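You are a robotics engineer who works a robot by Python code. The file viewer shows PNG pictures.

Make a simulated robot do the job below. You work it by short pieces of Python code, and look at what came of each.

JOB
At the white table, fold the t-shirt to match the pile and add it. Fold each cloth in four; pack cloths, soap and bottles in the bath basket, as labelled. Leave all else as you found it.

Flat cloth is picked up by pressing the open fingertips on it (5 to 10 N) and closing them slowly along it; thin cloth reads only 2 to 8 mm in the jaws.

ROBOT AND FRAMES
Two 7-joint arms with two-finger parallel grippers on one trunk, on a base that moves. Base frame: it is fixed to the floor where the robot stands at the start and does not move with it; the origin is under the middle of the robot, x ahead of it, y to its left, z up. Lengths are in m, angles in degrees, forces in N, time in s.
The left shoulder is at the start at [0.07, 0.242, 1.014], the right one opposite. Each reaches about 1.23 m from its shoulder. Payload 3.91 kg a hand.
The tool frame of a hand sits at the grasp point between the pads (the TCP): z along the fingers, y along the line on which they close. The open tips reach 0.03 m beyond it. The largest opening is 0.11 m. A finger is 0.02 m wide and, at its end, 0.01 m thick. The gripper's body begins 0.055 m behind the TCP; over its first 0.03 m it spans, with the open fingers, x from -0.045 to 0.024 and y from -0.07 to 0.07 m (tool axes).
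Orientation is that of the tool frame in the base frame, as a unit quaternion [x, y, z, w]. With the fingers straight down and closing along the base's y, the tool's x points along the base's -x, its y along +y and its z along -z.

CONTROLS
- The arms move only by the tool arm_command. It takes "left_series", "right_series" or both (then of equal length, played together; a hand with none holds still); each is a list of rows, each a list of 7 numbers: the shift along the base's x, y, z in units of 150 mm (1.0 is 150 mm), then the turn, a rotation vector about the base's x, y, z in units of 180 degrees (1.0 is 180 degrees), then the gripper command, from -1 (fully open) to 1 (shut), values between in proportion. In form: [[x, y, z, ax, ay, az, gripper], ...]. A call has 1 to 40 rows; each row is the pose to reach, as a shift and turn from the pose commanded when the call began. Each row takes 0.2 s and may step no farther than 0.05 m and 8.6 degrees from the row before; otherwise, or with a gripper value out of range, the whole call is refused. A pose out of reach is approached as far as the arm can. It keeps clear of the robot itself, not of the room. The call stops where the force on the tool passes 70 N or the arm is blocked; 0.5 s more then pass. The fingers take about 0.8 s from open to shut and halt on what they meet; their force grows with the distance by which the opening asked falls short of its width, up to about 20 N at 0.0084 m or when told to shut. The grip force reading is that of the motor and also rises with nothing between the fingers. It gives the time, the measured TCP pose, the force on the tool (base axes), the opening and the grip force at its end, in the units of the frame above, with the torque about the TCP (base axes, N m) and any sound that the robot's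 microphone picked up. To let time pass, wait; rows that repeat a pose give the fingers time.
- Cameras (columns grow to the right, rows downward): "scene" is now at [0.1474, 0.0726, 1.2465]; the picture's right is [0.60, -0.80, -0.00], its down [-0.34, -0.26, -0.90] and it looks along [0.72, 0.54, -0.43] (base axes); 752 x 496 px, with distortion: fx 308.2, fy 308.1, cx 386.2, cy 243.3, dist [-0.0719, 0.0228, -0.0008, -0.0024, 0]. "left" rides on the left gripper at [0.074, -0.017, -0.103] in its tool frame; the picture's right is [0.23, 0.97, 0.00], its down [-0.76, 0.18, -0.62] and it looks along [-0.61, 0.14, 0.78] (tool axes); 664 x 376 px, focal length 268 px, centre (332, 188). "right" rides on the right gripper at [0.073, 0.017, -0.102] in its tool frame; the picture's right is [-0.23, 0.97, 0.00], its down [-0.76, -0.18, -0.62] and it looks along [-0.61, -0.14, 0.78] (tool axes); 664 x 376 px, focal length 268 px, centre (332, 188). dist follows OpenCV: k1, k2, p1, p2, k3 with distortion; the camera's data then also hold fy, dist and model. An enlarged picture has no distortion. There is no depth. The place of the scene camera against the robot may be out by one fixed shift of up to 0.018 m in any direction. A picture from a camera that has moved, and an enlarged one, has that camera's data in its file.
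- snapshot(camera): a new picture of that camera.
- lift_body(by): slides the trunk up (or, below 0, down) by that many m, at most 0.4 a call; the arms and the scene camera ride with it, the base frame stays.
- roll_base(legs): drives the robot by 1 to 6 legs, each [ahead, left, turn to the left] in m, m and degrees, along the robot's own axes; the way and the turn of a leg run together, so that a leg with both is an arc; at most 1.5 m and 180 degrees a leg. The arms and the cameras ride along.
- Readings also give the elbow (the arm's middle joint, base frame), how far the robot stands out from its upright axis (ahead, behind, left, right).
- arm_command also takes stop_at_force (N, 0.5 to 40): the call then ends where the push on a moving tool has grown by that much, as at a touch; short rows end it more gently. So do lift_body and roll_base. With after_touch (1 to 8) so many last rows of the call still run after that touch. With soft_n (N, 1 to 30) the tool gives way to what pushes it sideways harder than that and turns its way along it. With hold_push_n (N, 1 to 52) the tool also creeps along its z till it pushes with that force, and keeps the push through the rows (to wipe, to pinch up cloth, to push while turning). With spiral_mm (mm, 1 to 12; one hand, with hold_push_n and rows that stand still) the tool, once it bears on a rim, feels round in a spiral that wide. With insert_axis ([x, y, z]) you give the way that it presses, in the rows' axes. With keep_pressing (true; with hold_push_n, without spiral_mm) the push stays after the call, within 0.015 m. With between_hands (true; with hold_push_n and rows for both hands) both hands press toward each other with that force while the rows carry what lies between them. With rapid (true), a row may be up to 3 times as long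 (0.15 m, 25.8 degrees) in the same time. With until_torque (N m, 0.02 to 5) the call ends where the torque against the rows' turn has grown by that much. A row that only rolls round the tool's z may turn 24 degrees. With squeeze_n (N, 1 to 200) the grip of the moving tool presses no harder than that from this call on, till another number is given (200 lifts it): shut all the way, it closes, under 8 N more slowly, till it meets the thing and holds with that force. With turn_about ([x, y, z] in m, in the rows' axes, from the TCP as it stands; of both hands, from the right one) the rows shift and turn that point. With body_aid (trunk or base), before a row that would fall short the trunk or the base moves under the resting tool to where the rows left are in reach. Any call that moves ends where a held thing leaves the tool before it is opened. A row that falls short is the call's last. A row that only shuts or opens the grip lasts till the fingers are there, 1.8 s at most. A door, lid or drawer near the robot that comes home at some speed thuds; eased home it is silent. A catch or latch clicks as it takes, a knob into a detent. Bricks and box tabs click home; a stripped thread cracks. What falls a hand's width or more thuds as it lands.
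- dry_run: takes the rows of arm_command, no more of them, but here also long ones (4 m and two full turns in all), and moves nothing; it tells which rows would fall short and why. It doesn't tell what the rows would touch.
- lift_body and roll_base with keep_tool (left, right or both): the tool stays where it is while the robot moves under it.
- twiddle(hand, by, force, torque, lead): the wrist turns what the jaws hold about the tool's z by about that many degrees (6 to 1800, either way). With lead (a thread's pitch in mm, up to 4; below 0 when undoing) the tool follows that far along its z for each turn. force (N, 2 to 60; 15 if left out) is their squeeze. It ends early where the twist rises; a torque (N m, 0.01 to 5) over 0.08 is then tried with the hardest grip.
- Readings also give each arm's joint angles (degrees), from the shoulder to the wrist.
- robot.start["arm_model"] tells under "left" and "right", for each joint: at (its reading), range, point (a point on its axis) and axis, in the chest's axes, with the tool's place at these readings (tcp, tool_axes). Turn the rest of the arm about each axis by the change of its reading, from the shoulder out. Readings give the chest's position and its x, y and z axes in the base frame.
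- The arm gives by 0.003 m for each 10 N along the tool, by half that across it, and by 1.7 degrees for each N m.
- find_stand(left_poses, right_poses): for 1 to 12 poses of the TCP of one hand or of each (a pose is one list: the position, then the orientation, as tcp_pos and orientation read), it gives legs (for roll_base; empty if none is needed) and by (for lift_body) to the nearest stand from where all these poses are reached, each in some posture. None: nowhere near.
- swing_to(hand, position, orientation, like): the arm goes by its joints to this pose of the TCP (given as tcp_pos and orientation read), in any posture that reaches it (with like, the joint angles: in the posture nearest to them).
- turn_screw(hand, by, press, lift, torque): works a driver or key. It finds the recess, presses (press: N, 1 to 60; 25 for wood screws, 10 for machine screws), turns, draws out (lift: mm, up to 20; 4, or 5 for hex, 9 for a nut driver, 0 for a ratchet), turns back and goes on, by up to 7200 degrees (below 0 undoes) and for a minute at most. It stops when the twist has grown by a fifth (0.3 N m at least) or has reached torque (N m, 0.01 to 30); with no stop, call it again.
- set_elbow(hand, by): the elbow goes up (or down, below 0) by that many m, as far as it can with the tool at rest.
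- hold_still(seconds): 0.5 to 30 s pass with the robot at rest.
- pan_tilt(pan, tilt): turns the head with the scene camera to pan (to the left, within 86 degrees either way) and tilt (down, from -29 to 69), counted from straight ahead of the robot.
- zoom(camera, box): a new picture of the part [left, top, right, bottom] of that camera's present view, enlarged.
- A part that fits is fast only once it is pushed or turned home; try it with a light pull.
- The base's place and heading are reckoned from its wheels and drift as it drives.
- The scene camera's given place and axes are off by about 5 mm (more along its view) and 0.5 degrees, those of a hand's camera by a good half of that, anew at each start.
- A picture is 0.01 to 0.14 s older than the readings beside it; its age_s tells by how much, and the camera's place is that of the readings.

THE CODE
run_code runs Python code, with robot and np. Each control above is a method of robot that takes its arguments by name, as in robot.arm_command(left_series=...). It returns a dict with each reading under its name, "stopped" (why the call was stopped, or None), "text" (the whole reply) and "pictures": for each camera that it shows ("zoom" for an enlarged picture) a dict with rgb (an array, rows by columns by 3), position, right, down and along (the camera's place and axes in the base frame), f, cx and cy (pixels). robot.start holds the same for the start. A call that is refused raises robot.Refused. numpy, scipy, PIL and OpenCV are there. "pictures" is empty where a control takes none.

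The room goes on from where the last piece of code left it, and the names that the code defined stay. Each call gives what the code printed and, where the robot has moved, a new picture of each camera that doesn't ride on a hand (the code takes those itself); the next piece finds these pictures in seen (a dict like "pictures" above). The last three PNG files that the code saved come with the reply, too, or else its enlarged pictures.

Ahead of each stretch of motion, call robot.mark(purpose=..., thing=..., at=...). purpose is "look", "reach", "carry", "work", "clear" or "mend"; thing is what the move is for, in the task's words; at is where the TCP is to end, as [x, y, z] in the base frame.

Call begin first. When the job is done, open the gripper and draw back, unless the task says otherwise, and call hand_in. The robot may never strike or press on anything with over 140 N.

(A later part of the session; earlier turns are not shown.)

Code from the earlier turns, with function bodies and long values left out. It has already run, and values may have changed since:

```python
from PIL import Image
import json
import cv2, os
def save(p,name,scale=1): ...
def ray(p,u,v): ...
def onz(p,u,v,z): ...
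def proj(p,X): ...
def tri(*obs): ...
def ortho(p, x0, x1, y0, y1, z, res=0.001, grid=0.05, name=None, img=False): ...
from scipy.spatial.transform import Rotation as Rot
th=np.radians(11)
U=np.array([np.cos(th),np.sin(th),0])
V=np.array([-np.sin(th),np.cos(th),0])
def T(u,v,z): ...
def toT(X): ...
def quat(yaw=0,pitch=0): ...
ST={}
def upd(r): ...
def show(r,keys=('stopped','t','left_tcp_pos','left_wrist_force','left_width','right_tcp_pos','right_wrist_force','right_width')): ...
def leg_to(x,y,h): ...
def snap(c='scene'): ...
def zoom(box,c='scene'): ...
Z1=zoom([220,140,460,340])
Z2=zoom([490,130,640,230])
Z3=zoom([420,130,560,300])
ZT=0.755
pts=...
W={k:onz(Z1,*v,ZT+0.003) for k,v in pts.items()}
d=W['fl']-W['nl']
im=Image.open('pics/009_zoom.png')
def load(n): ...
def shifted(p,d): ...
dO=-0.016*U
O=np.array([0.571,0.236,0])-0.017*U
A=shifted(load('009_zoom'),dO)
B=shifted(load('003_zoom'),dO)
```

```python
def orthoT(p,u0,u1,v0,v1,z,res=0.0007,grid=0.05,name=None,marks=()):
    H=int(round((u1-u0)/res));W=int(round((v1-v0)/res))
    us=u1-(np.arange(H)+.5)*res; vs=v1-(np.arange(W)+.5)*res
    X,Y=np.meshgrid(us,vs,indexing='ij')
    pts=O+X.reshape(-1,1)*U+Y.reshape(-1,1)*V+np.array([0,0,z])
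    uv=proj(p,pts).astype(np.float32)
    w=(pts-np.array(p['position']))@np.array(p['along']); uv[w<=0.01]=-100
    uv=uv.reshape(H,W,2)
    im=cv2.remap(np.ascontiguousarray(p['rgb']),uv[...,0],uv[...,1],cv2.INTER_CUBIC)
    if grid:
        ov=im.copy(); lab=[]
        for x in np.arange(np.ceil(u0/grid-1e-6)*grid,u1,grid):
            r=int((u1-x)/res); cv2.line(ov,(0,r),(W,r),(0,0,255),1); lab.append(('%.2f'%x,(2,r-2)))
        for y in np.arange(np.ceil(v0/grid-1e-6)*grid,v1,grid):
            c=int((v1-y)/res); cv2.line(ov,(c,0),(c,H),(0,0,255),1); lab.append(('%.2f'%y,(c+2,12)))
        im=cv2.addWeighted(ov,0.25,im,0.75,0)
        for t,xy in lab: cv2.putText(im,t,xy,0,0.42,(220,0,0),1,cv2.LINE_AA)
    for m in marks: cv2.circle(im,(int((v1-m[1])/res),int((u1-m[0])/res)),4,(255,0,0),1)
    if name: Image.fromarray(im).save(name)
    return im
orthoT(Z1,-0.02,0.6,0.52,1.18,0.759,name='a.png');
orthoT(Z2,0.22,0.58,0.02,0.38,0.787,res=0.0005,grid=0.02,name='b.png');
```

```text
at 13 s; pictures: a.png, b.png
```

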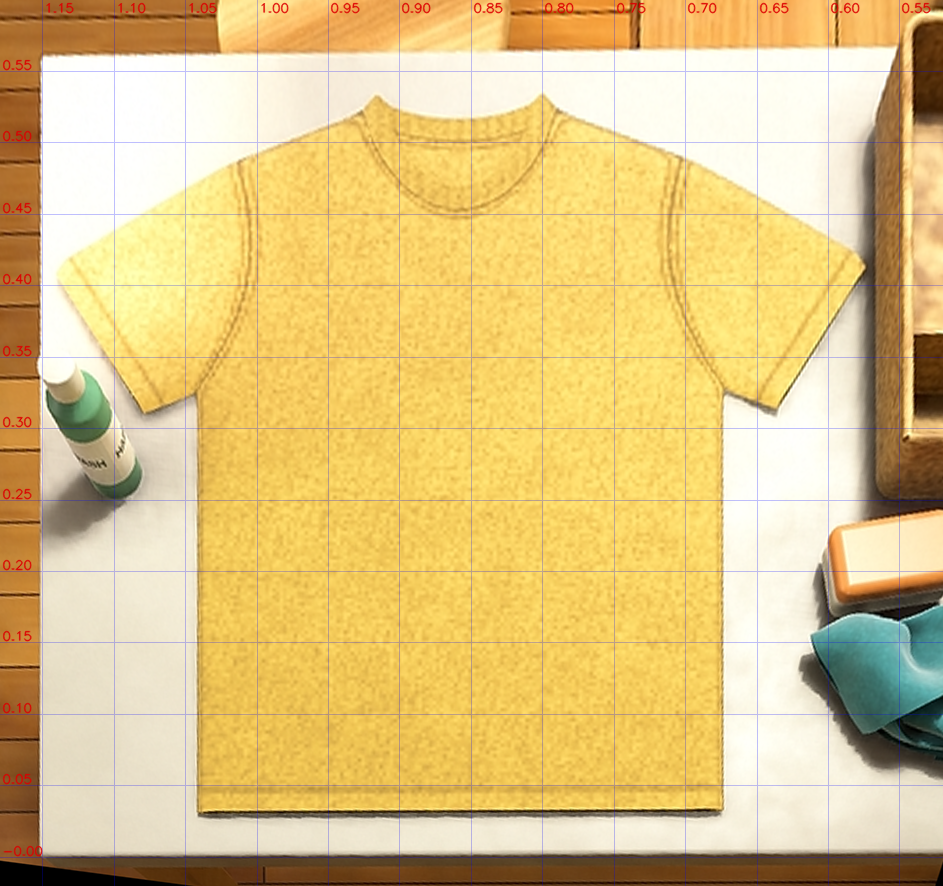

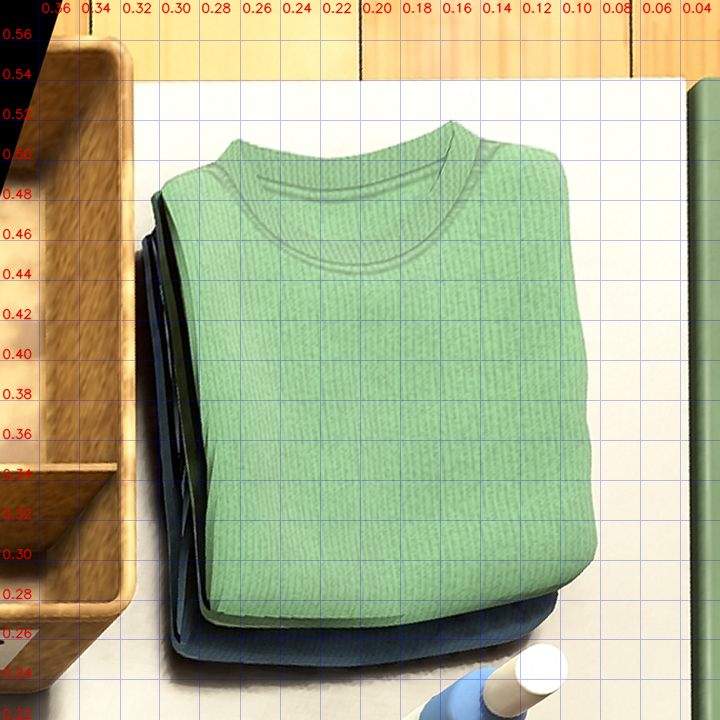

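```python
from scipy.spatial.transform import Slerp
def g_of(w): return float(np.clip(1-2*w/0.11,-1,1))
GW={'left':0.11,'right':0.11}   # commanded openings
def RT(yaw=0,roll=0,pitch=0):
    # tool down; yaw about z from the table's axes; roll about table U (+: fingers point to +V); pitch (+: fingers point to +U)
    return Rot.from_rotvec(U*np.radians(roll))*Rot.from_rotvec(-V*np.radians(pitch))*Rot.from_euler('z',np.degrees(th)+yaw,degrees=True)*Rot.from_quat([0,1,0,0])
def tip(u,v,h,R=None,w=None):
    # waypoint with the fingertips' middle at table coords, h above the table
    R=RT() if R is None else R
    return (T(u,v,ZT+h)-0.03*R.apply([0,0,1]),R,w)
def cur(h): return np.array(ST[h+'_tcp_pos']),Rot.from_quat(ST[h+'_orientation'])
def tipT(h):
    p,R=cur(h); x=toT(p+0.03*R.apply([0,0,1])); x[2]-=ZT; return x.round(4)
def plan(left=None,right=None,v=0.2,w=35,sm=3,hold=0,minrows=1):
    H={k:x for k,x in (('left',left),('right',right)) if x}
    n=len(next(iter(H.values()))); assert all(len(x)==n for x in H.values())
    vs=v if isinstance(v,(list,tuple)) else [v]*n
    K={}
    for h,wp in H.items():
        p,R=cur(h); ps=[p];Rs=[R];ws=[GW[h]]
        for a in wp:
            ps.append(np.array(a[0]) if a[0] is not None else ps[-1]);Rs.append(a[1] if a[1] is not None else Rs[-1]);ws.append(a[2] if a[2] is not None else ws[-1])
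        K[h]=(np.array(ps),Rs,np.array(ws))
    ts=[0]
    for i in range(n):
        d=0.05
        for h,(ps,Rs,ws) in K.items():
            d=max(d,np.linalg.norm(ps[i+1]-ps[i])/vs[i],np.degrees((Rs[i+1]*Rs[i].inv()).magnitude())/w,abs(ws[i+1]-ws[i])/0.12)
        ts.append(ts[-1]+d)
    ts=np.array(ts); N=max(minrows,int(np.ceil(ts[-1]/0.2))); ts*=N*0.2/ts[-1]
    out={}
    # smoothing: each row is the mean over a window of (sm-1) rows, which eases ends and rounds corners
    win=np.linspace(-(sm-1)*0.2,0,9)
    for h,(ps,Rs,ws) in K.items():
        sl=Slerp(ts,Rot.concatenate(Rs)); rows=[]
        for k in range(1,N+sm+hold):
            tt=np.clip(k*0.2+win,0,ts[-1])
            p=np.array([np.interp(tt,ts,ps[:,j]).mean() for j in range(3)])
            R=sl(tt).mean(); ww=np.interp(tt,ts,ws).mean()
            rows.append([float(x) for x in (p-ps[0])/0.15]+[float(x) for x in (R*Rs[0].inv()).as_rotvec()/np.pi]+[g_of(ww)])
        out[h+'_series']=rows
    return out,{h:K[h][2][-1] for h in K}
def status(r=None):
    if r is not None and r.get('stopped'): print('STOPPED',r['stopped'])
    if r is not None:
        for l in r['text'].split('\n'):
            if 'sound' in l.lower() or 'short' in l.lower() or 'heard' in l.lower(): print(l)
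    for h in('left','right'): print(h,'tip',tipT(h),'F',ST[h+'_wrist_force'],'w',ST[h+'_width'],'gf',ST[h+'_finger_force'],'q',ST[h+'_joint angles'],'elb',toT(ST[h+'_elbow']).round(2))
def dry(left=None,right=None,**k):
    s,_=plan(left,right,**k); n=len(next(iter(s.values())))
    if n>40:
        idx=np.unique(np.linspace(0,n-1,40).round().astype(int)); s={a:[b[i] for i in idx] for a,b in s.items()}
    print(n,'rows:',robot.dry_run(**s)['text'])
def move(left=None,right=None,v=0.2,w=35,sm=3,hold=0,minrows=1,quiet=False,**kw):
    s,gw=plan(left,right,v,w,sm,hold,minrows)
    n=len(next(iter(s.values()))); assert n<=40,n
    r=upd(robot.arm_command(**s,**kw)); GW.update(gw)
    if not quiet or r.get('stopped'): status(r)
    return r
def mark(purpose,thing,wp): robot.mark(purpose=purpose,thing=thing,at=[round(float(x),3) for x in (wp[0] if isinstance(wp,tuple) else wp)])
status()
vf=0.762
Lw=[tip(0.056,0.95,0.22,w=0.06),tip(0.056,vf,0.06,w=0.045),tip(0.056,vf,0.03)]
Rw=[tip(0.44,0.79,0.22,w=0.06),tip(0.485,vf,0.06,w=0.045),tip(0.485,vf,0.03)]
dry(Lw,Rw)
dry(Lw+[tip(0.056,vf,0),tip(0.056,vf+0.18,0.19),tip(0.056,vf,0.0,RT(roll=25))],Rw+[tip(0.485,vf,0),tip(0.485,vf+0.18,0.19),tip(0.485,vf,0.0,RT(roll=25))])
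print(RT(roll=25).apply([0,0,1])@V, RT(pitch=25).apply([0,0,1])@U)
```

```text
left tip [0.0544 1.4189 0.4774] F [-0.7, 0.1, 0.2] w 0.1102 gf 0.1 q [-42.6, 76.3, 69.0, 129.6, 98.5, -115.9, 29.8] elb [-0.36  1.6   1.24]
right tip [0.1652 0.9112 0.5213] F [0.4, 0.1, -0.6] w 0.1102 gf 0.1 q [88.3, 18.6, -65.7, 119.6, -79.5, 111.2, -77.4] elb [0.23 0.45 1.31]
23 rows: left hand would fall short: row 7, 8, 9, 10, 11, 12, 13, 14, 15, 16, 17, 18, 19, 20, 21, 22, 23 (row 7: joint 4 at its end (1 is at the shoulder); short by 0.019 m and 0.0 degrees; another posture of the arm reaches the last pose; with body_aid the robot looks for a place from which the rows are in reach)
37 rows: left hand would fall short: row 7, 8, 9, 10, 11, 12, 13, 14, 15, 16, 17, 18, 19, 20, 21, 22, 23, 24, 25, 26, 27, 28, 29, 30, 31, 32, 33, 34, 35, 36, 37 (row 7: joint 4 at its end (1 is at the shoulder); short by 0.021 m and 0.0 degrees; another posture of the arm reaches the last pose; with body_aid the robot looks for a place from which the rows are in reach)
0.4226182617406995 0.4226182617406995
at 13 s; pictures: scene
```

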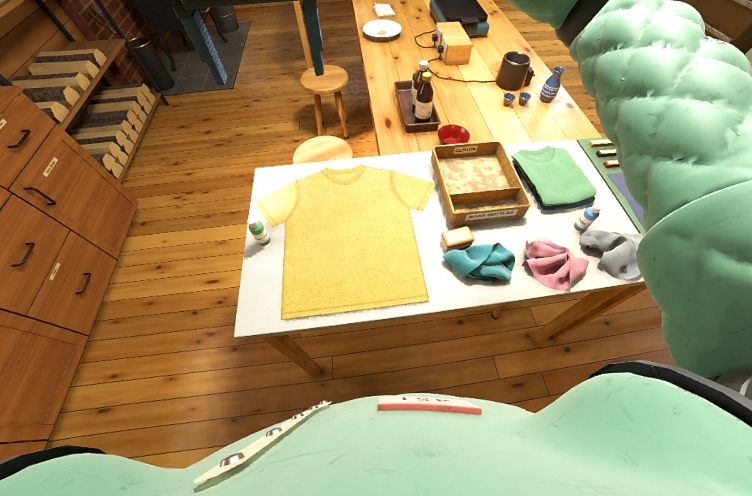

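```python
AM=robot.start['arm_model']
def fk(h,q):
    m=AM[h]; R=Rot.identity(); t=np.zeros(3); pts=[]
    for i in range(7):
        p=np.array(m['point'][i]); a=np.array(m['axis'][i]); a=a/np.linalg.norm(a)
        pts.append(R.apply(p)+t)
        Ri=Rot.from_rotvec(a*np.radians(q[i]-m['at'][i]))
        t=t+R.apply(p-Ri.apply(p)); R=R*Ri
    return R.apply(m['tcp'])+t, R*Rot.from_matrix(np.array(m['tool_axes']).T), np.array(pts)
for q4 in (2,10,20,40,90,120,130,140,144):
    q=list(AM['left']['at']);q[3]=q4;p,R,pts=fk('left',q);print(q4,np.linalg.norm(pts[5]-pts[1]).round(3))
C=np.array(ST['chest position']);CA=np.array(ST['chest axes'])
p,R,pts=fk('left',ST['left_joint angles']);print(C+p@CA,ST['left_tcp_pos'], toT(C+pts[1]@CA))
p,R,pts=fk('right',ST['right_joint angles']);print(C+p@CA,ST['right_tcp_pos'], toT(C+pts[1]@CA))
Lw=[tip(0.09,1.12,0.22,w=0.07),tip(0.056,vf+0.04,0.08,w=0.045),tip(0.056,vf,0.03)]
Rw=[tip(0.40,0.79,0.25,w=0.07),tip(0.485,vf,0.08,w=0.045),tip(0.485,vf,0.03)]
dry(Lw,Rw)
dry(Lw+[tip(0.056,vf,0),tip(0.056,vf+0.16,0.17),tip(0.056,vf,0.0,RT(roll=25))],Rw+[tip(0.485,vf,0),tip(0.485,vf+0.18,0.19),tip(0.485,vf,0.0,RT(roll=25))])
```

```text
2 1.041
10 1.042
20 1.037
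40 1.003
90 0.788
120 0.585
130 0.508
140 0.427
144 0.394
[0.33177774 1.63087757 1.26871242] [0.3371, 1.636, 1.2624] [-0.30082414  1.06948848  1.3132523 ]
[0.53697228 1.1533405  1.31110521] [0.5427, 1.1588, 1.3063] [-0.29747757  0.58450205  1.31323713]
23 rows: left hand would fall short: row 16, 17, 18, 19, 20, 21, 22, 23 (row 16: joint 1, 2 at its end (1 is at the shoulder); short by 0.032 m and 0.0 degrees; another posture of the arm reaches the last pose; with body_aid the robot looks for a place from which the rows are in reach)
37 rows: left hand would fall short: row 15, 16, 17, 18, 19, 20, 21, 22, 23, 24, 25, 26, 27, 28, 29, 30, 31, 32, 33, 34, 35, 36, 37 (row 15: joint 1, 2 at its end (1 is at the shoulder); short by 0.003 m and 0.0 degrees; another posture of the arm reaches the last pose; with body_aid the robot looks for a place from which the rows are in reach)
at 13 s; pictures: scene
```

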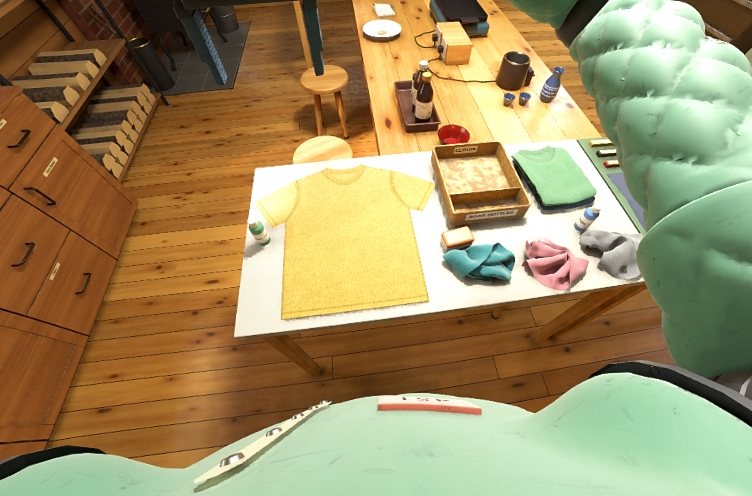

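```python
from scipy.optimize import least_squares
def chest():
    return np.array(ST['chest position']),np.array(ST['chest axes'])
def fkw(h,q,ch=None):
    C,CA=ch or chest(); p,R,pts=fk(h,q); return C+p@CA, Rot.from_matrix(CA.T)*R, C+pts@CA
def ik(h,pos,R,q0,elb_z=None,ch=None):
    lo,hi=np.array(AM[h]['range']).T
    def f(q):
        p,Rq,pts=fkw(h,q,ch)
        e=[(p-pos)*100,(Rq*R.inv()).as_rotvec()*30,(q-q0)*0.0005]
        if elb_z is not None: e.append([(pts[3][2]-elb_z)*5])
        return np.concatenate(e)
    s=least_squares(f,np.clip(q0,lo+.1,hi-.1),bounds=(lo,hi))
    p,Rq,pts=fkw(h,s.x,ch)
    return s.x.round(0),round(float(np.linalg.norm(p-pos)),3),round(float(np.degrees((Rq*R.inv()).magnitude())),1),toT(pts[3]).round(2)
for wp in [tip(0.056,vf,0.03),tip(0.056,vf+0.17,0.18),tip(0.056,0.95,0.0),tip(0.28,0.93,0.0),tip(0.28,0.93,0.3)]:
    print(toT(wp[0]).round(2))
    for ez in (1.0,1.1,1.2,1.3):
        print('  ',ez,ik('left',wp[0],wp[1],np.array([50,40,50,120,80,-90,60.]),ez))
```

```text
[0.06 0.76 0.82]
   1.0 (array([ 52.,  24., -93., 123.,  51., -93.,  98.]), 0.0, 0.0, array([0.1 , 1.26, 1.  ]))
   1.1 (array([  67.,   22., -108.,  123.,   57.,  -81.,  107.]), 0.0, 0.0, array([0.17, 1.24, 1.1 ]))
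   1.2 (array([  80.,   16., -120.,  123.,   62.,  -69.,  114.]), 0.0, 0.0, array([0.21, 1.2 , 1.2 ]))
   1.3 (array([  91.,    8., -131.,  123.,   66.,  -56.,  122.]), 0.0, 0.0, array([0.24, 1.12, 1.3 ]))
[0.06 0.93 0.97]
   1.0 (array([  41.,   41.,  -64.,  142.,   59., -110.,   86.]), 0.0, 0.0, array([-0.01,  1.4 ,  1.  ]))
   1.1 (array([ 58.,  45., -81., 142.,  64., -98.,  92.]), 0.0, 0.0, array([0.04, 1.43, 1.1 ]))
   1.2 (array([ 75.,  45., -99., 142.,  68., -86.,  98.]), 0.0, 0.0, array([0.09, 1.43, 1.2 ]))
   1.3 (array([  90.,   42., -115.,  142.,   70.,  -75.,  102.]), 0.0, 0.0, array([0.12, 1.41, 1.3 ]))
[0.06 0.95 0.78]
   1.0 (array([ 37.,  46., -80., 130.,  44., -90.,  80.]), 0.0, 0.0, array([-0.06,  1.44,  1.  ]))
   1.1 (array([  59.,   46., -104.,  130.,   49.,  -78.,   91.]), 0.0, 0.0, array([0.04, 1.43, 1.1 ]))
   1.2 (array([  78.,   39., -125.,  130.,   52.,  -66.,  102.]), 0.0, 0.0, array([0.12, 1.39, 1.2 ]))
   1.3 (array([  92.,   28., -142.,  130.,   52.,  -52.,  114.]), 0.0, 0.0, array([0.19, 1.31, 1.3 ]))
[0.28 0.93 0.78]
   1.0 (array([ 45.,  36., -71., 106.,  54., -90.,  63.]), 0.0, 0.0, array([0.03, 1.36, 1.  ]))
   1.1 (array([ 62.,  38., -93., 106.,  63., -78.,  71.]), 0.0, 0.0, array([0.09, 1.38, 1.1 ]))
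   1.2 (array([  78.,   35., -113.,  106.,   70.,  -65.,   77.]), 0.0, 0.0, array([0.14, 1.36, 1.2 ]))
   1.3 (array([  91.,   28., -132.,  106.,   78.,  -50.,   82.]), 0.0, 0.0, array([0.19, 1.3 , 1.3 ]))
[0.28 0.93 1.08]
   1.0 (array([  56.,   34.,  -54.,  118.,   71., -115.,   71.]), 0.0, 0.1, array([0.1 , 1.35, 1.07]))
   1.1 (array([  60.,   36.,  -58.,  118.,   73., -112.,   72.]), 0.0, 0.0, array([0.1 , 1.36, 1.1 ]))
   1.2 (array([ 74.,  41., -75., 118.,  81., -99.,  75.]), 0.0, 0.0, array([0.12, 1.4 , 1.2 ]))
   1.3 (array([ 88.,  42., -93., 118.,  87., -87.,  76.]), 0.0, 0.0, array([0.12, 1.41, 1.3 ]))
at 13 s; pictures: none, as the robot has not moved
```

```python
Rw=[tip(0.10,0.80,0.25,w=0.07),tip(0.056,vf,0.08,w=0.045),tip(0.056,vf,0.03)]
Lw=[tip(0.40,1.10,0.28,w=0.07),tip(0.485,vf+0.03,0.08,w=0.045),tip(0.485,vf,0.03)]
dry(Lw,Rw)
dry(Lw+[tip(0.485,vf,0),tip(0.485,vf+0.18,0.19),tip(0.485,vf,0.0,RT(roll=25)),tip(0.485,vf,0.08),tip(0.485,0.952,0.0),tip(0.485,0.78,0.19),tip(0.485,0.952,0.0,RT(roll=-25))],
    Rw+[tip(0.056,vf,0),tip(0.056,vf+0.16,0.17),tip(0.056,vf,0.0,RT(roll=25)),tip(0.056,vf,0.08),tip(0.056,0.952,0.0),tip(0.056,0.81,0.15),tip(0.056,0.952,0.0,RT(roll=-25))])
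```

```text
26 rows: left hand would fall short: row 17, 18, 19, 20, 21, 22, 23, 24, 25, 26 (row 17: joint 1, 2 at its end (1 is at the shoulder); short by 0.035 m and 0.0 degrees; another posture of the arm reaches the last pose; with body_aid the robot looks for a place from which the rows are in reach)
62 rows: left hand would fall short: row 11, 12, 13, 14, 15, 16, 17, 18, 19, 20, 21, 22, 23, 24, 25, 26, 27, 28, 29, 30, 31, 32, 33, 34, 35, 36, 37, 38, 39, 40 (row 11: joint 1, 2 at its end (1 is at the shoulder); short by 0.04 m and 0.0 degrees; another posture of the arm reaches the last pose; with body_aid the robot looks for a place from which the rows are in reach)
at 13 s; pictures: scene
```

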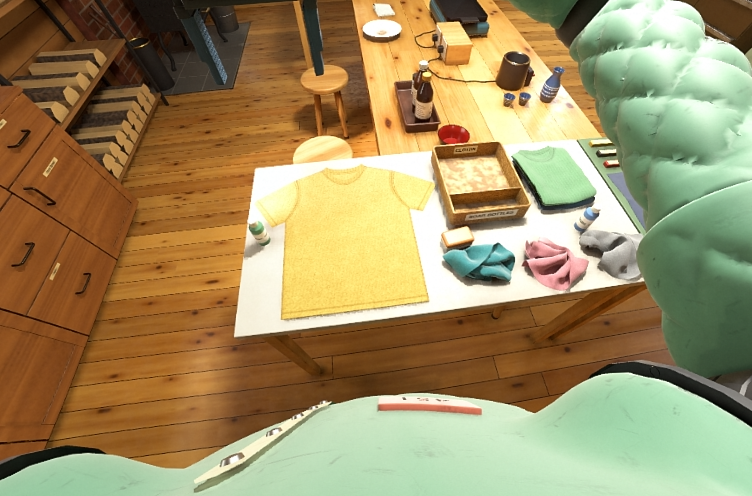

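```python
wp=tip(0.43,0.98,0.25)
q,e1,e2,el=ik('left',wp[0],wp[1],np.array([60,35,-80,100,70,-85,70.]),1.2);print(q,e1,e2,el)
q0=np.array(ST['left_joint angles'])
for s in np.linspace(0,1,6):
    p,R,pts=fkw('left',q0+(q-q0)*s);print(toT(p).round(2),toT(pts[3]).round(2))
mark('reach','t-shirt',tip(0.485,vf,0.0))
r=upd(robot.swing_to(hand='left',position=list(map(float,wp[0])),orientation=list(map(float,wp[1].as_quat())),like=list(map(float,q))));status(r)
Rw=[tip(0.10,0.80,0.25,w=0.07),tip(0.056,vf,0.08,w=0.045),tip(0.056,vf,0.03)]
Lw=[tip(0.46,0.86,0.16,w=0.07),tip(0.485,vf+0.01,0.07,w=0.045),tip(0.485,vf,0.03)]
dry(Lw,Rw)
dry(Lw+[tip(0.485,vf,0),tip(0.485,vf+0.18,0.19),tip(0.485,vf,0.0,RT(roll=25)),tip(0.485,vf,0.08),tip(0.485,0.952,0.0),tip(0.485,0.78,0.19),tip(0.485,0.952,0.0,RT(roll=-25))],
    Rw+[tip(0.056,vf,0),tip(0.056,vf+0.16,0.17),tip(0.056,vf,0.0,RT(roll=25)),tip(0.056,vf,0.08),tip(0.056,0.952,0.0),tip(0.056,0.81,0.15),tip(0.056,0.952,0.0,RT(roll=-25))])
```

```text
[ 74.  38. -78.  98.  78. -94.  57.] 0.0 0.0 [0.13 1.38 1.2 ]
[0.05 1.41 1.27] [-0.36  1.6   1.23]
[0.1  1.42 1.17] [-0.34  1.58  1.14]
[0.19 1.35 1.08] [-0.25  1.55  1.06]
[0.29 1.22 1.03] [-0.12  1.5   1.03]
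[0.37 1.07 1.02] [0.02 1.44 1.08]
[0.42 0.97 1.03] [0.13 1.38 1.2 ]
left tip [0.4299 0.9797 0.2497] F [-0.3, 0.0, -0.2] w 0.1102 gf 0.0 q [72.7, 38.6, -75.1, 99.4, 76.9, -95.7, 57.8] elb [0.12 1.38 1.19]
right tip [0.1653 0.9111 0.5213] F [0.7, 0.2, -0.6] w 0.1102 gf 0.0 q [88.6, 18.1, -65.8, 119.8, -79.3, 111.3, -76.7] elb [0.23 0.45 1.32]
16 rows: every row is in reach
52 rows: every row is in reach
at 22 s; pictures: scene
```

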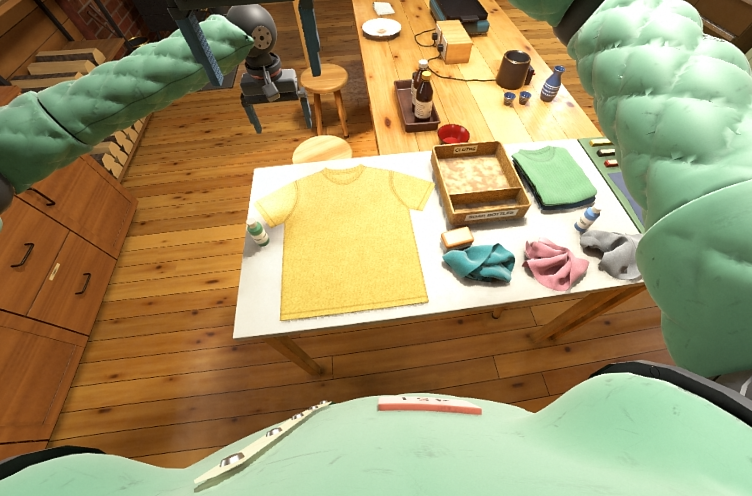

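```python
L1=snap('left');R1=snap('right');S2=snap()
orthoT(L1,-0.02,0.6,0.52,1.18,0.759,name='a.png');
orthoT(R1,-0.02,0.6,0.1,1.18,0.759,res=0.001,name='b.png');
save(L1,'c.png',2)
```

```text
at 22 s; pictures: a.png, b.png, c.png
```

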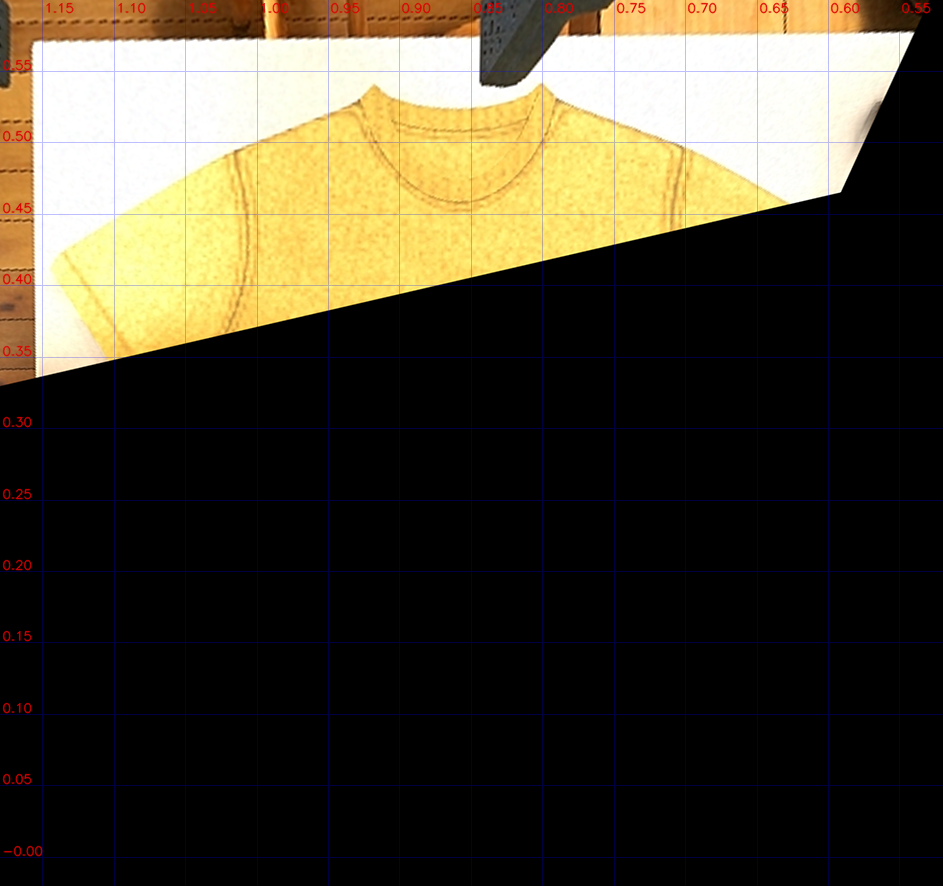

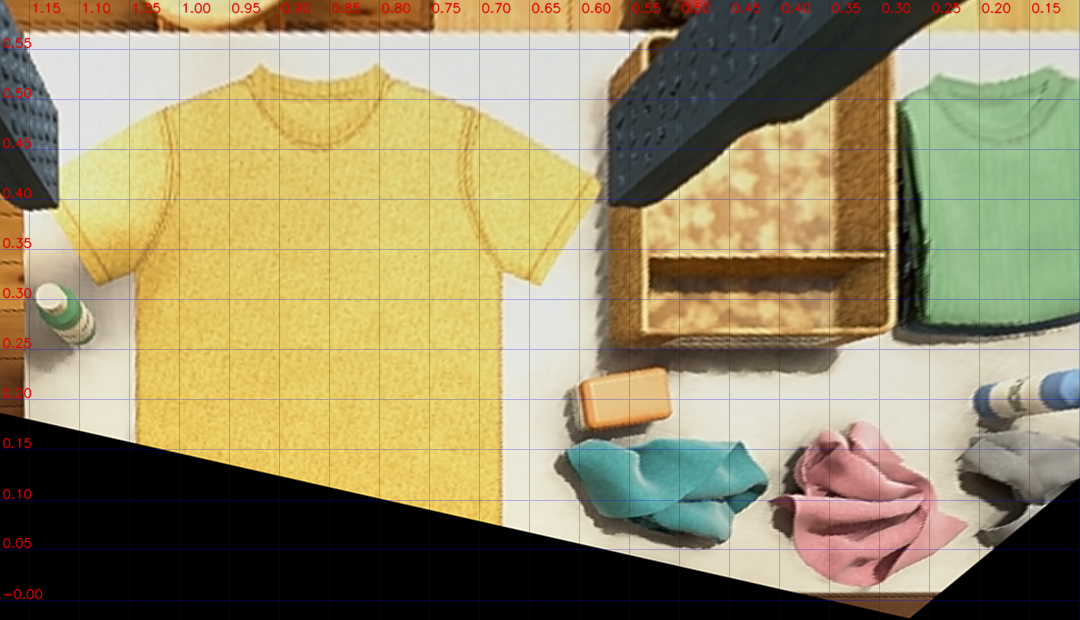

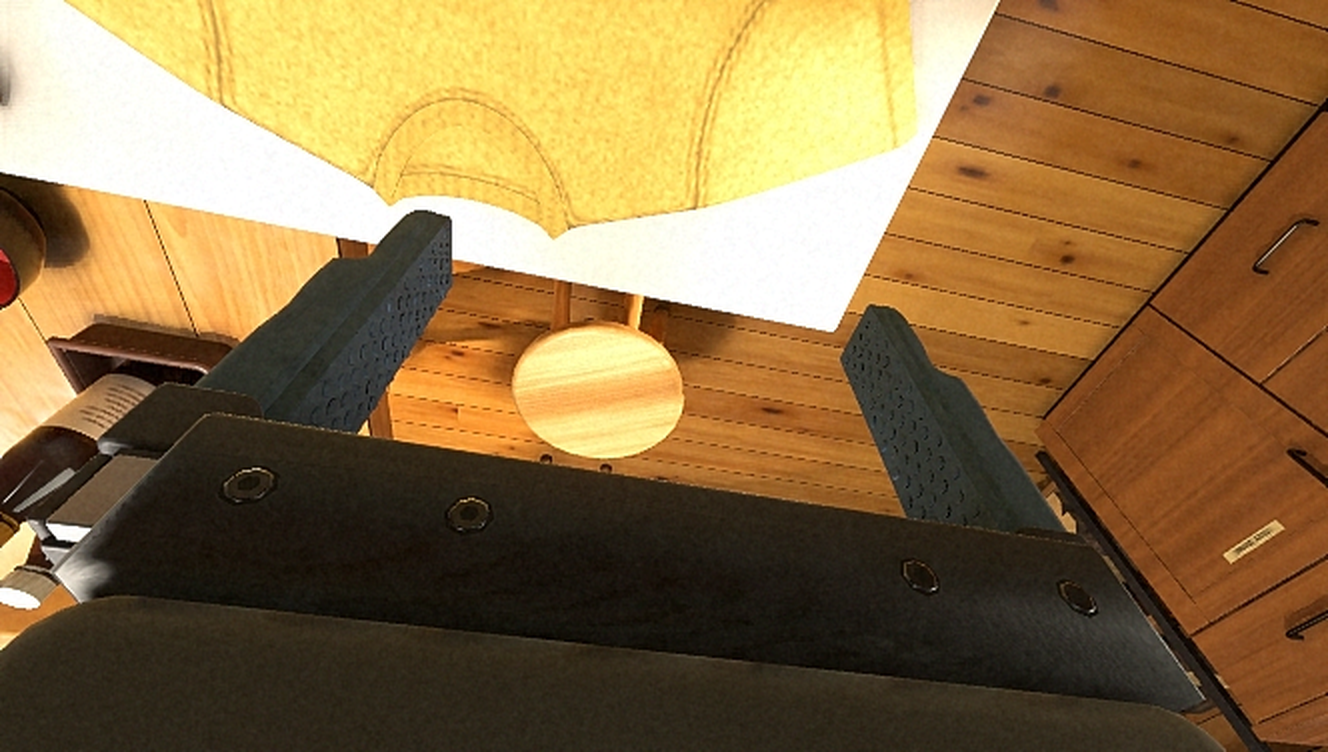

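```python
vf=0.763
Rw=[tip(0.10,0.80,0.25,w=0.07),tip(0.056,vf,0.07,w=0.045),tip(0.056,vf,0.02)]
Lw=[tip(0.46,0.86,0.16,w=0.07),tip(0.49,vf+0.005,0.06,w=0.045),tip(0.49,vf,0.02)]
mark('reach','t-shirt',tip(0.49,vf,0.0))
r=move(Lw,Rw,v=[0.22,0.2,0.1])
L1=snap('left');R1=snap('right')
def sheet(ps,name,scale=1):
    ims=[p['rgb'] if isinstance(p,dict) else p for p in ps]; H=max(i.shape[0] for i in ims)
    im=np.hstack([np.pad(i,((0,H-i.shape[0]),(0,4),(0,0))) for i in ims]); im=Image.fromarray(im)
    if scale!=1: im=im.resize((int(im.width*scale),int(im.height*scale)),Image.LANCZOS)
    im.save(name)
sheet([L1,R1],'h.png')
```

```text
left tip [0.4901 0.7636 0.0196] F [-0.3, 0.1, 0.1] w 0.0443 gf 0.1 q [64.6, 13.0, -83.4, 69.8, 66.2, -81.9, 56.6] elb [0.18 1.16 1.09]
right tip [0.0546 0.7624 0.0214] F [0.4, 0.0, 0.0] w 0.0443 gf 0.1 q [62.7, 38.7, -105.8, 131.2, -128.7, 81.3, -80.9] elb [0.09 0.28 1.1 ]
at 26 s; pictures: scene, h.png
```

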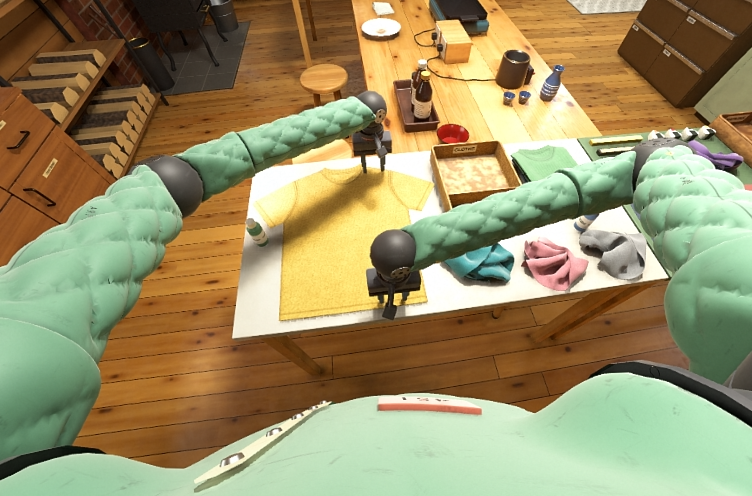

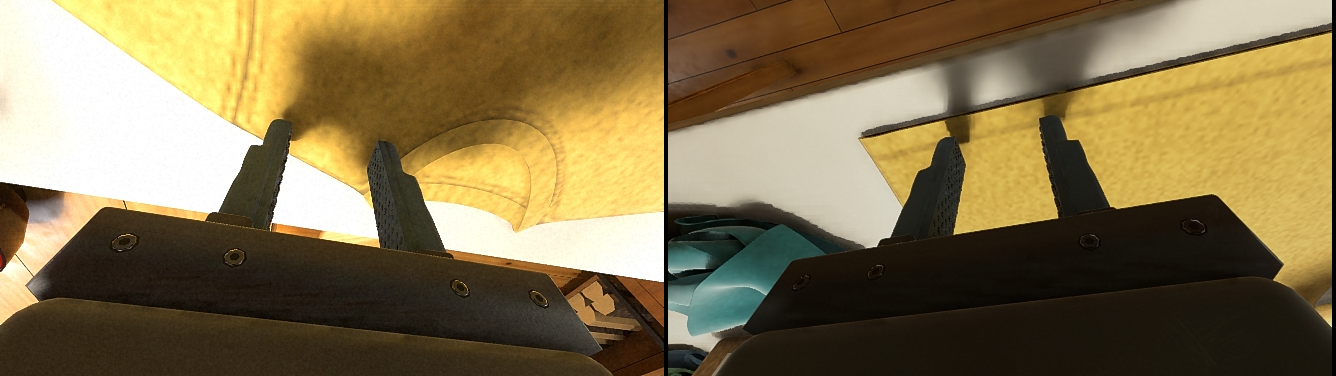

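```python
def still(hs,ws):
    return {h+'_series':[[0,0,0,0,0,0,g_of(w)] for w in ws] for h in hs}
def pinch(hs,n0=6,F=7,nc=6,**kw):
    w0=GW[hs[0]]
    s={h+'_series':[[0,0,0,0,0,0,g_of(w)] for w in [GW[h]]*n0+list(np.linspace(GW[h],0,nc+1)[1:])+[0]] for h in hs}
    r=upd(robot.arm_command(**s,hold_push_n=F,**kw))
    for h in hs: GW[h]=0
    status(r); return r
mark('work','t-shirt',tip(0.49,vf,0.0))
r=upd(robot.arm_command(**still(['left','right'],[0.045]*7),hold_push_n=7));status(r);print(r['text'][:400])
```

```text
left tip [0.4902 0.7637 0.0068] F [-1.4, 0.1, 6.4] w 0.0443 gf 0.4 q [63.8, 12.5, -83.5, 68.5, 65.7, -81.1, 55.9] elb [0.18 1.15 1.08]
right tip [0.0549 0.7621 0.0073] F [-0.2, -0.8, 5.7] w 0.0443 gf 0.0 q [61.9, 38.5, -106.3, 129.9, -129.7, 80.4, -81.4] elb [0.09 0.28 1.1 ]
t: 27.9
left_tcp_pos: [0.8899, 1.0759, 0.7918]
left_orientation: [-0.095, 0.995, 0.001, -0.002]
left_wrist_force: [-1.4, 0.1, 6.4]
left_mean force: [-0.39, 0.1, 1.83]
left_torque: [0.05, 0.04, 0.03]
left_width: 0.0443
left_finger_force: 0.4
left_joint angles: [63.8, 12.5, -83.5, 68.5, 65.7, -81.1, 55.9]
left_elbow: [0.51, 1.398, 1.081]
right_tcp_pos: [0.4628, 0.9913, 0.7923]
right_orientation: [-0
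at 28 s; pictures: scene
```

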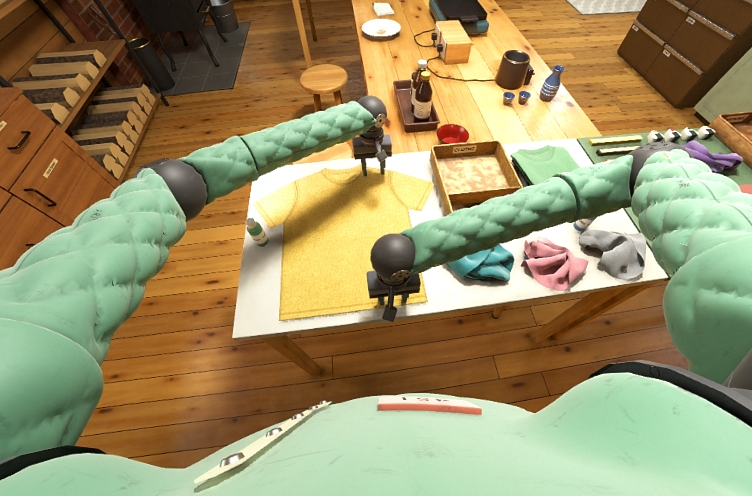

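```python
r=pinch(['left','right'],n0=1,nc=6)
def hands(name='h.png'):
    global LP,RP
    LP=snap('left');RP=snap('right');sheet([LP,RP],name)
hands()
```

```text
left tip [0.4905 0.7637 0.0068] F [0.3, -0.5, 7.0] w 0.0072 gf 2.9 q [63.7, 12.5, -83.4, 68.7, 65.0, -81.2, 56.5] elb [0.18 1.15 1.08]
right tip [0.0553 0.7621 0.0073] F [-0.9, 1.2, 7.7] w 0.0086 gf 3.1 q [61.8, 38.7, -106.2, 130.0, -129.9, 80.1, -81.6] elb [0.09 0.28 1.09]
at 35 s; pictures: scene, h.png
```

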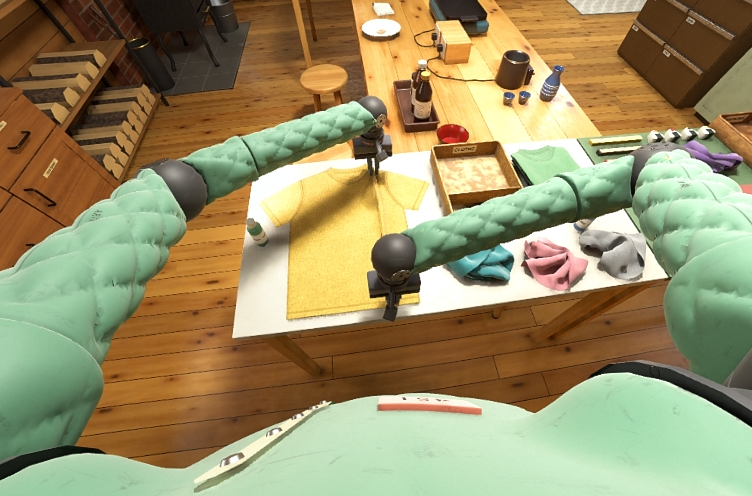

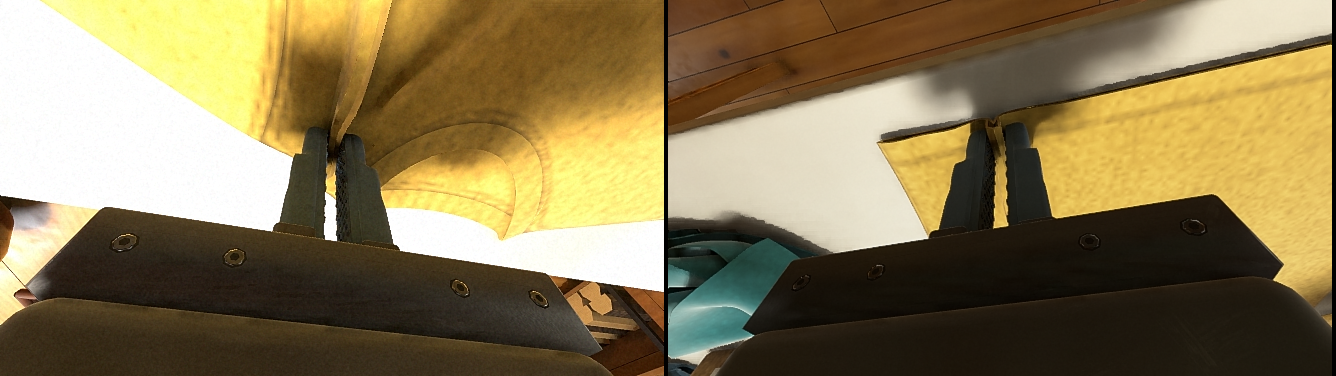

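```python
a=zoom([260,70,410,200],'left');b=zoom([250,70,400,200],'right');c=zoom([300,140,450,270])
sheet([a,b],'h.png');save(c,'c.png')
```

```text
at 35 s; pictures: h.png, c.png
```

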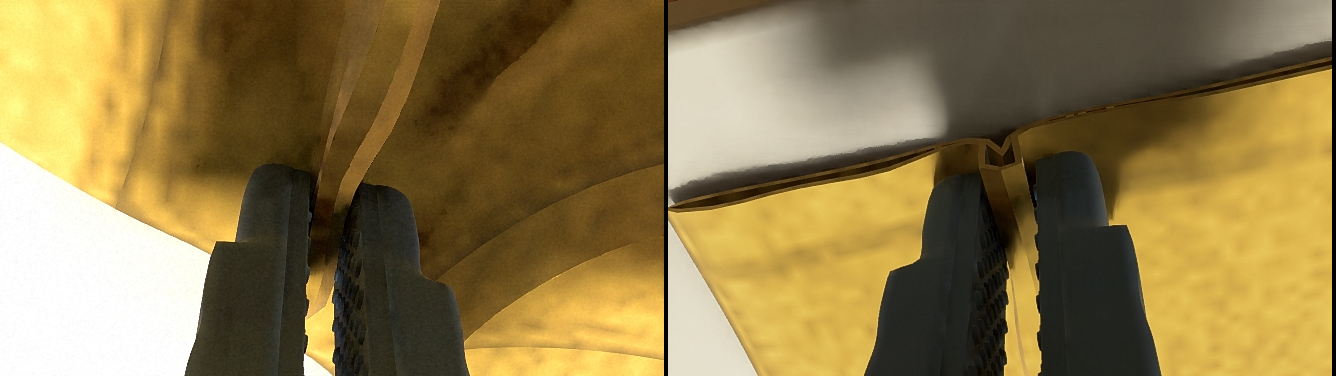

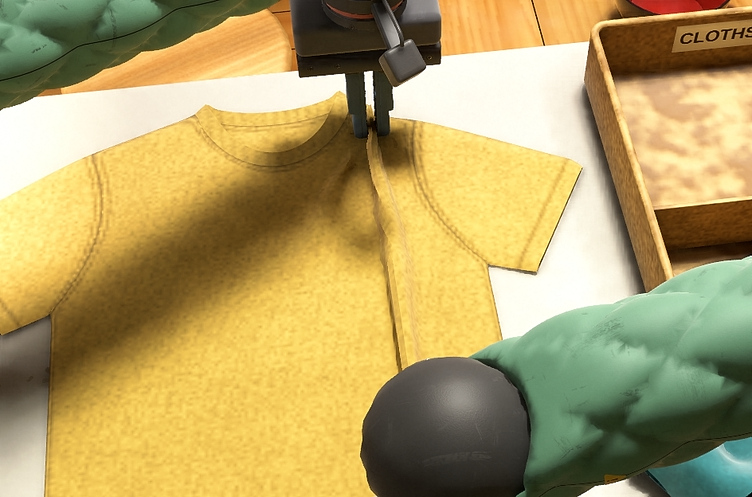

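```python
ZT=0.758
Lw=[tip(0.492,vf,0.02),tip(0.493,vf+0.168,0.187)]
Rw=[tip(0.054,vf,0.02),tip(0.053,vf+0.15,0.168)]
mark('work','t-shirt',Lw[-1])
r=move(Lw,Rw,v=[0.04,0.12])
hands(); c=zoom([230,100,450,330]);save(c,'c.png')
```

```text
left tip [0.492  0.9301 0.1841] F [-0.7, -0.3, -0.1] w 0.0036 gf 20.2 q [71.2, 30.3, -77.2, 86.7, 73.5, -91.5, 53.6] elb [0.16 1.31 1.16]
right tip [0.0525 0.9129 0.1655] F [0.7, 0.7, -0.2] w 0.0036 gf 15.3 q [69.7, 20.2, -94.6, 130.9, -112.5, 94.1, -68.6] elb [0.19 0.43 1.13]
at 40 s; pictures: scene, h.png, c.png
```

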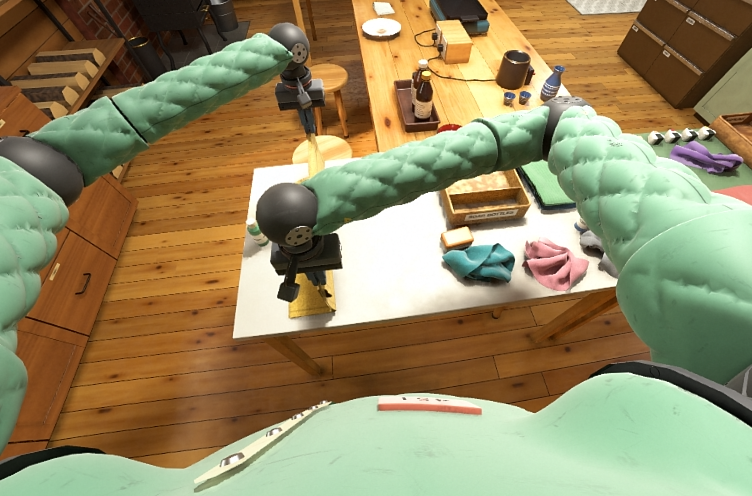

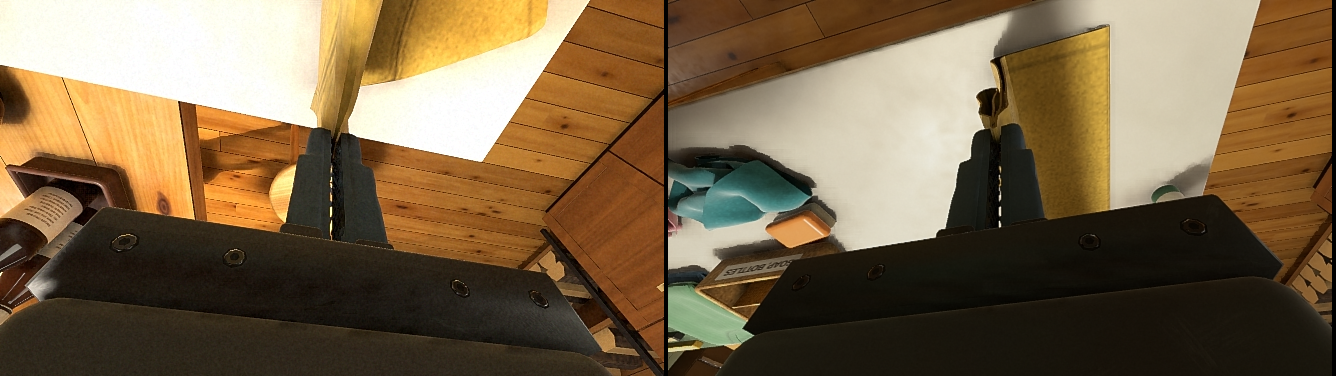

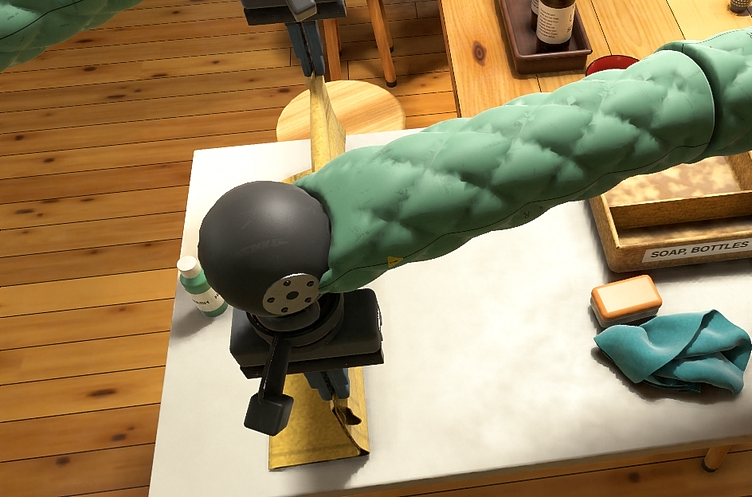

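```python
Lw=[tip(0.493,vf+0.138,0.165),tip(0.493,vf+0.083,0.10,RT(roll=10))]
Rw=[tip(0.053,vf+0.13,0.15),tip(0.053,vf+0.083,0.095,RT(roll=10))]
mark('work','t-shirt',tip(0.493,vf-0.008,0.01))
r=move(Lw,Rw,v=0.08)
hands(); c=zoom([250,130,450,330]);save(c,'c.png')
```

```text
left tip [0.4937 0.8459 0.1005] F [-0.8, 0.2, 0.0] w 0.0032 gf 19.7 q [70.0, 18.7, -84.2, 77.4, 65.7, -93.5, 58.3] elb [0.19 1.21 1.14]
right tip [0.0526 0.8465 0.0948] F [0.7, 1.1, -0.8] w 0.0036 gf 14.8 q [63.3, 34.0, -98.1, 134.3, -124.7, 79.8, -77.4] elb [0.12 0.31 1.1 ]
at 44 s; pictures: scene, h.png, c.png
```

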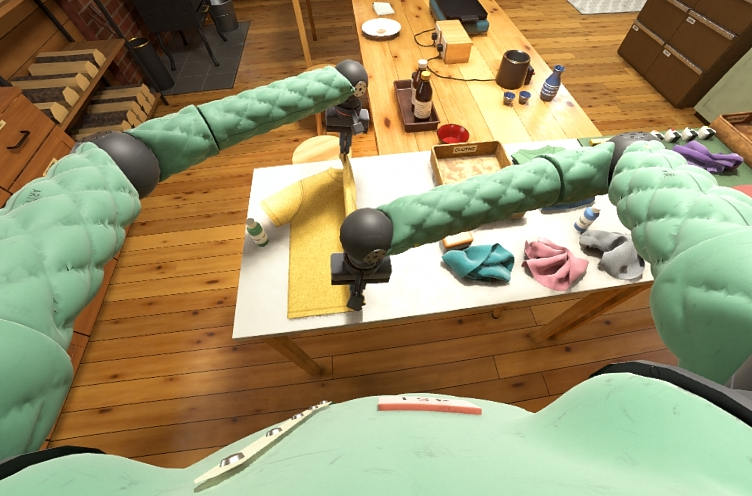

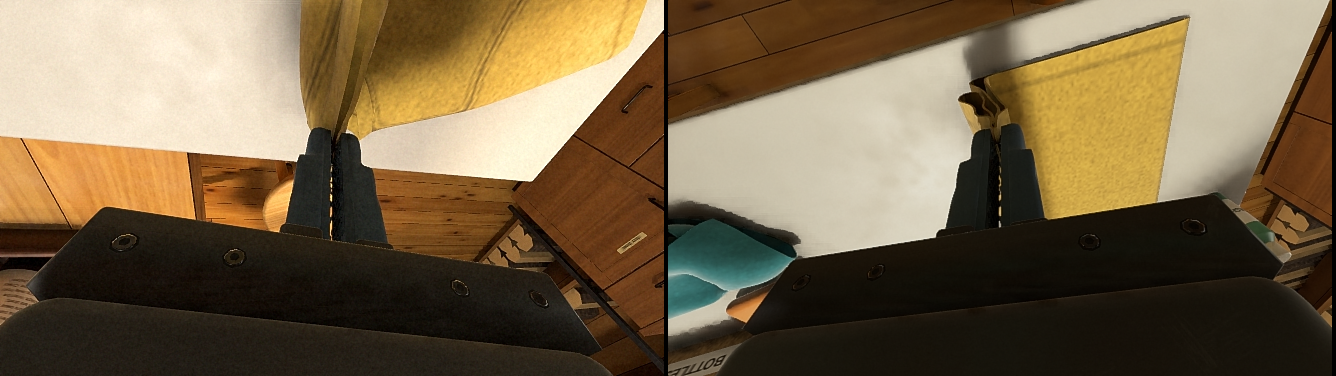

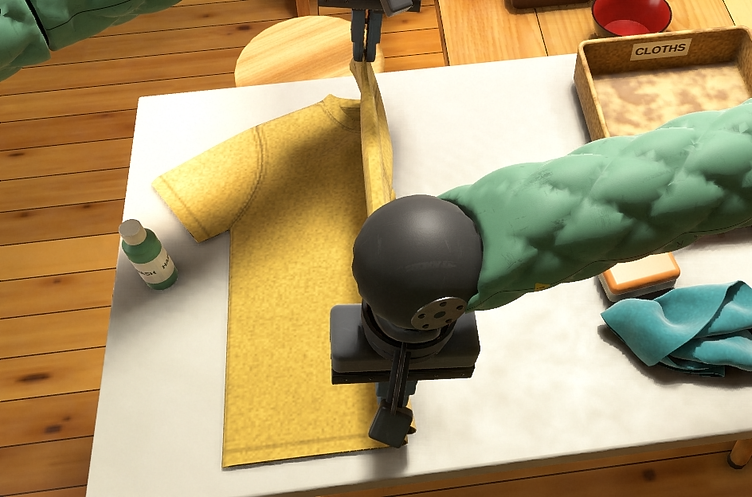

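```python
a=zoom([240,40,400,160],'right');b=zoom([325,270,385,325])
sheet([a,b],'h.png')
```

```text
at 44 s; pictures: h.png
```

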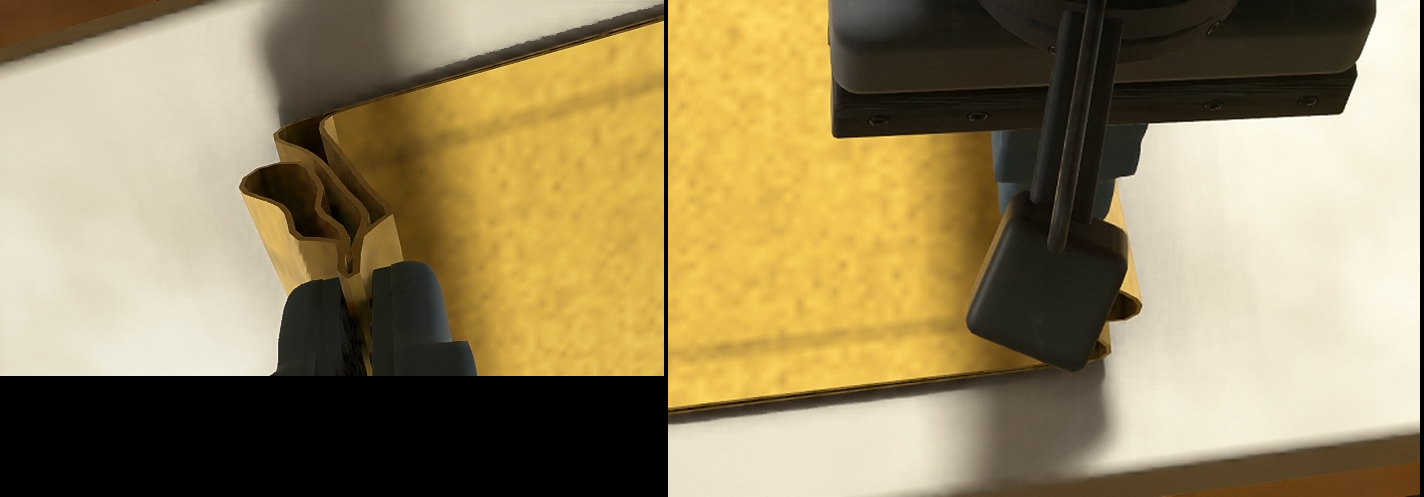

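```python
def both(f): return [f(0.493)],[f(0.053)]
pth=[(vf+0.052,0.078,13),(vf+0.015,0.047,20),(vf-0.018,0.014,25),(vf-0.024,0.009,25)]
Lw=[tip(0.493,v,h,RT(roll=a)) for v,h,a in pth]
Rw=[tip(0.053,v,h,RT(roll=a)) for v,h,a in pth]
r=move(Lw,Rw,v=[0.07,0.07,0.06,0.03])
hands(); c=zoom([250,130,450,330]);save(c,'c.png')
a=zoom([200,20,460,200],'right');b=zoom([200,20,460,200],'left');sheet([b,a],'d.png')
```

```text
left tip [0.4931 0.7397 0.0094] F [-0.8, 0.7, 1.3] w 0.0036 gf 19.1 q [67.8, 0.4, -92.3, 56.1, 59.0, -96.9, 58.9] elb [0.2  1.04 1.11]
right tip [0.0533 0.739  0.0096] F [-0.2, 1.4, 0.5] w 0.004 gf 15.7 q [55.0, 53.6, -101.0, 132.3, -131.0, 52.5, -94.7] elb [-0.01  0.17  1.11]
at 47 s; pictures: scene, h.png, c.png, d.png
```

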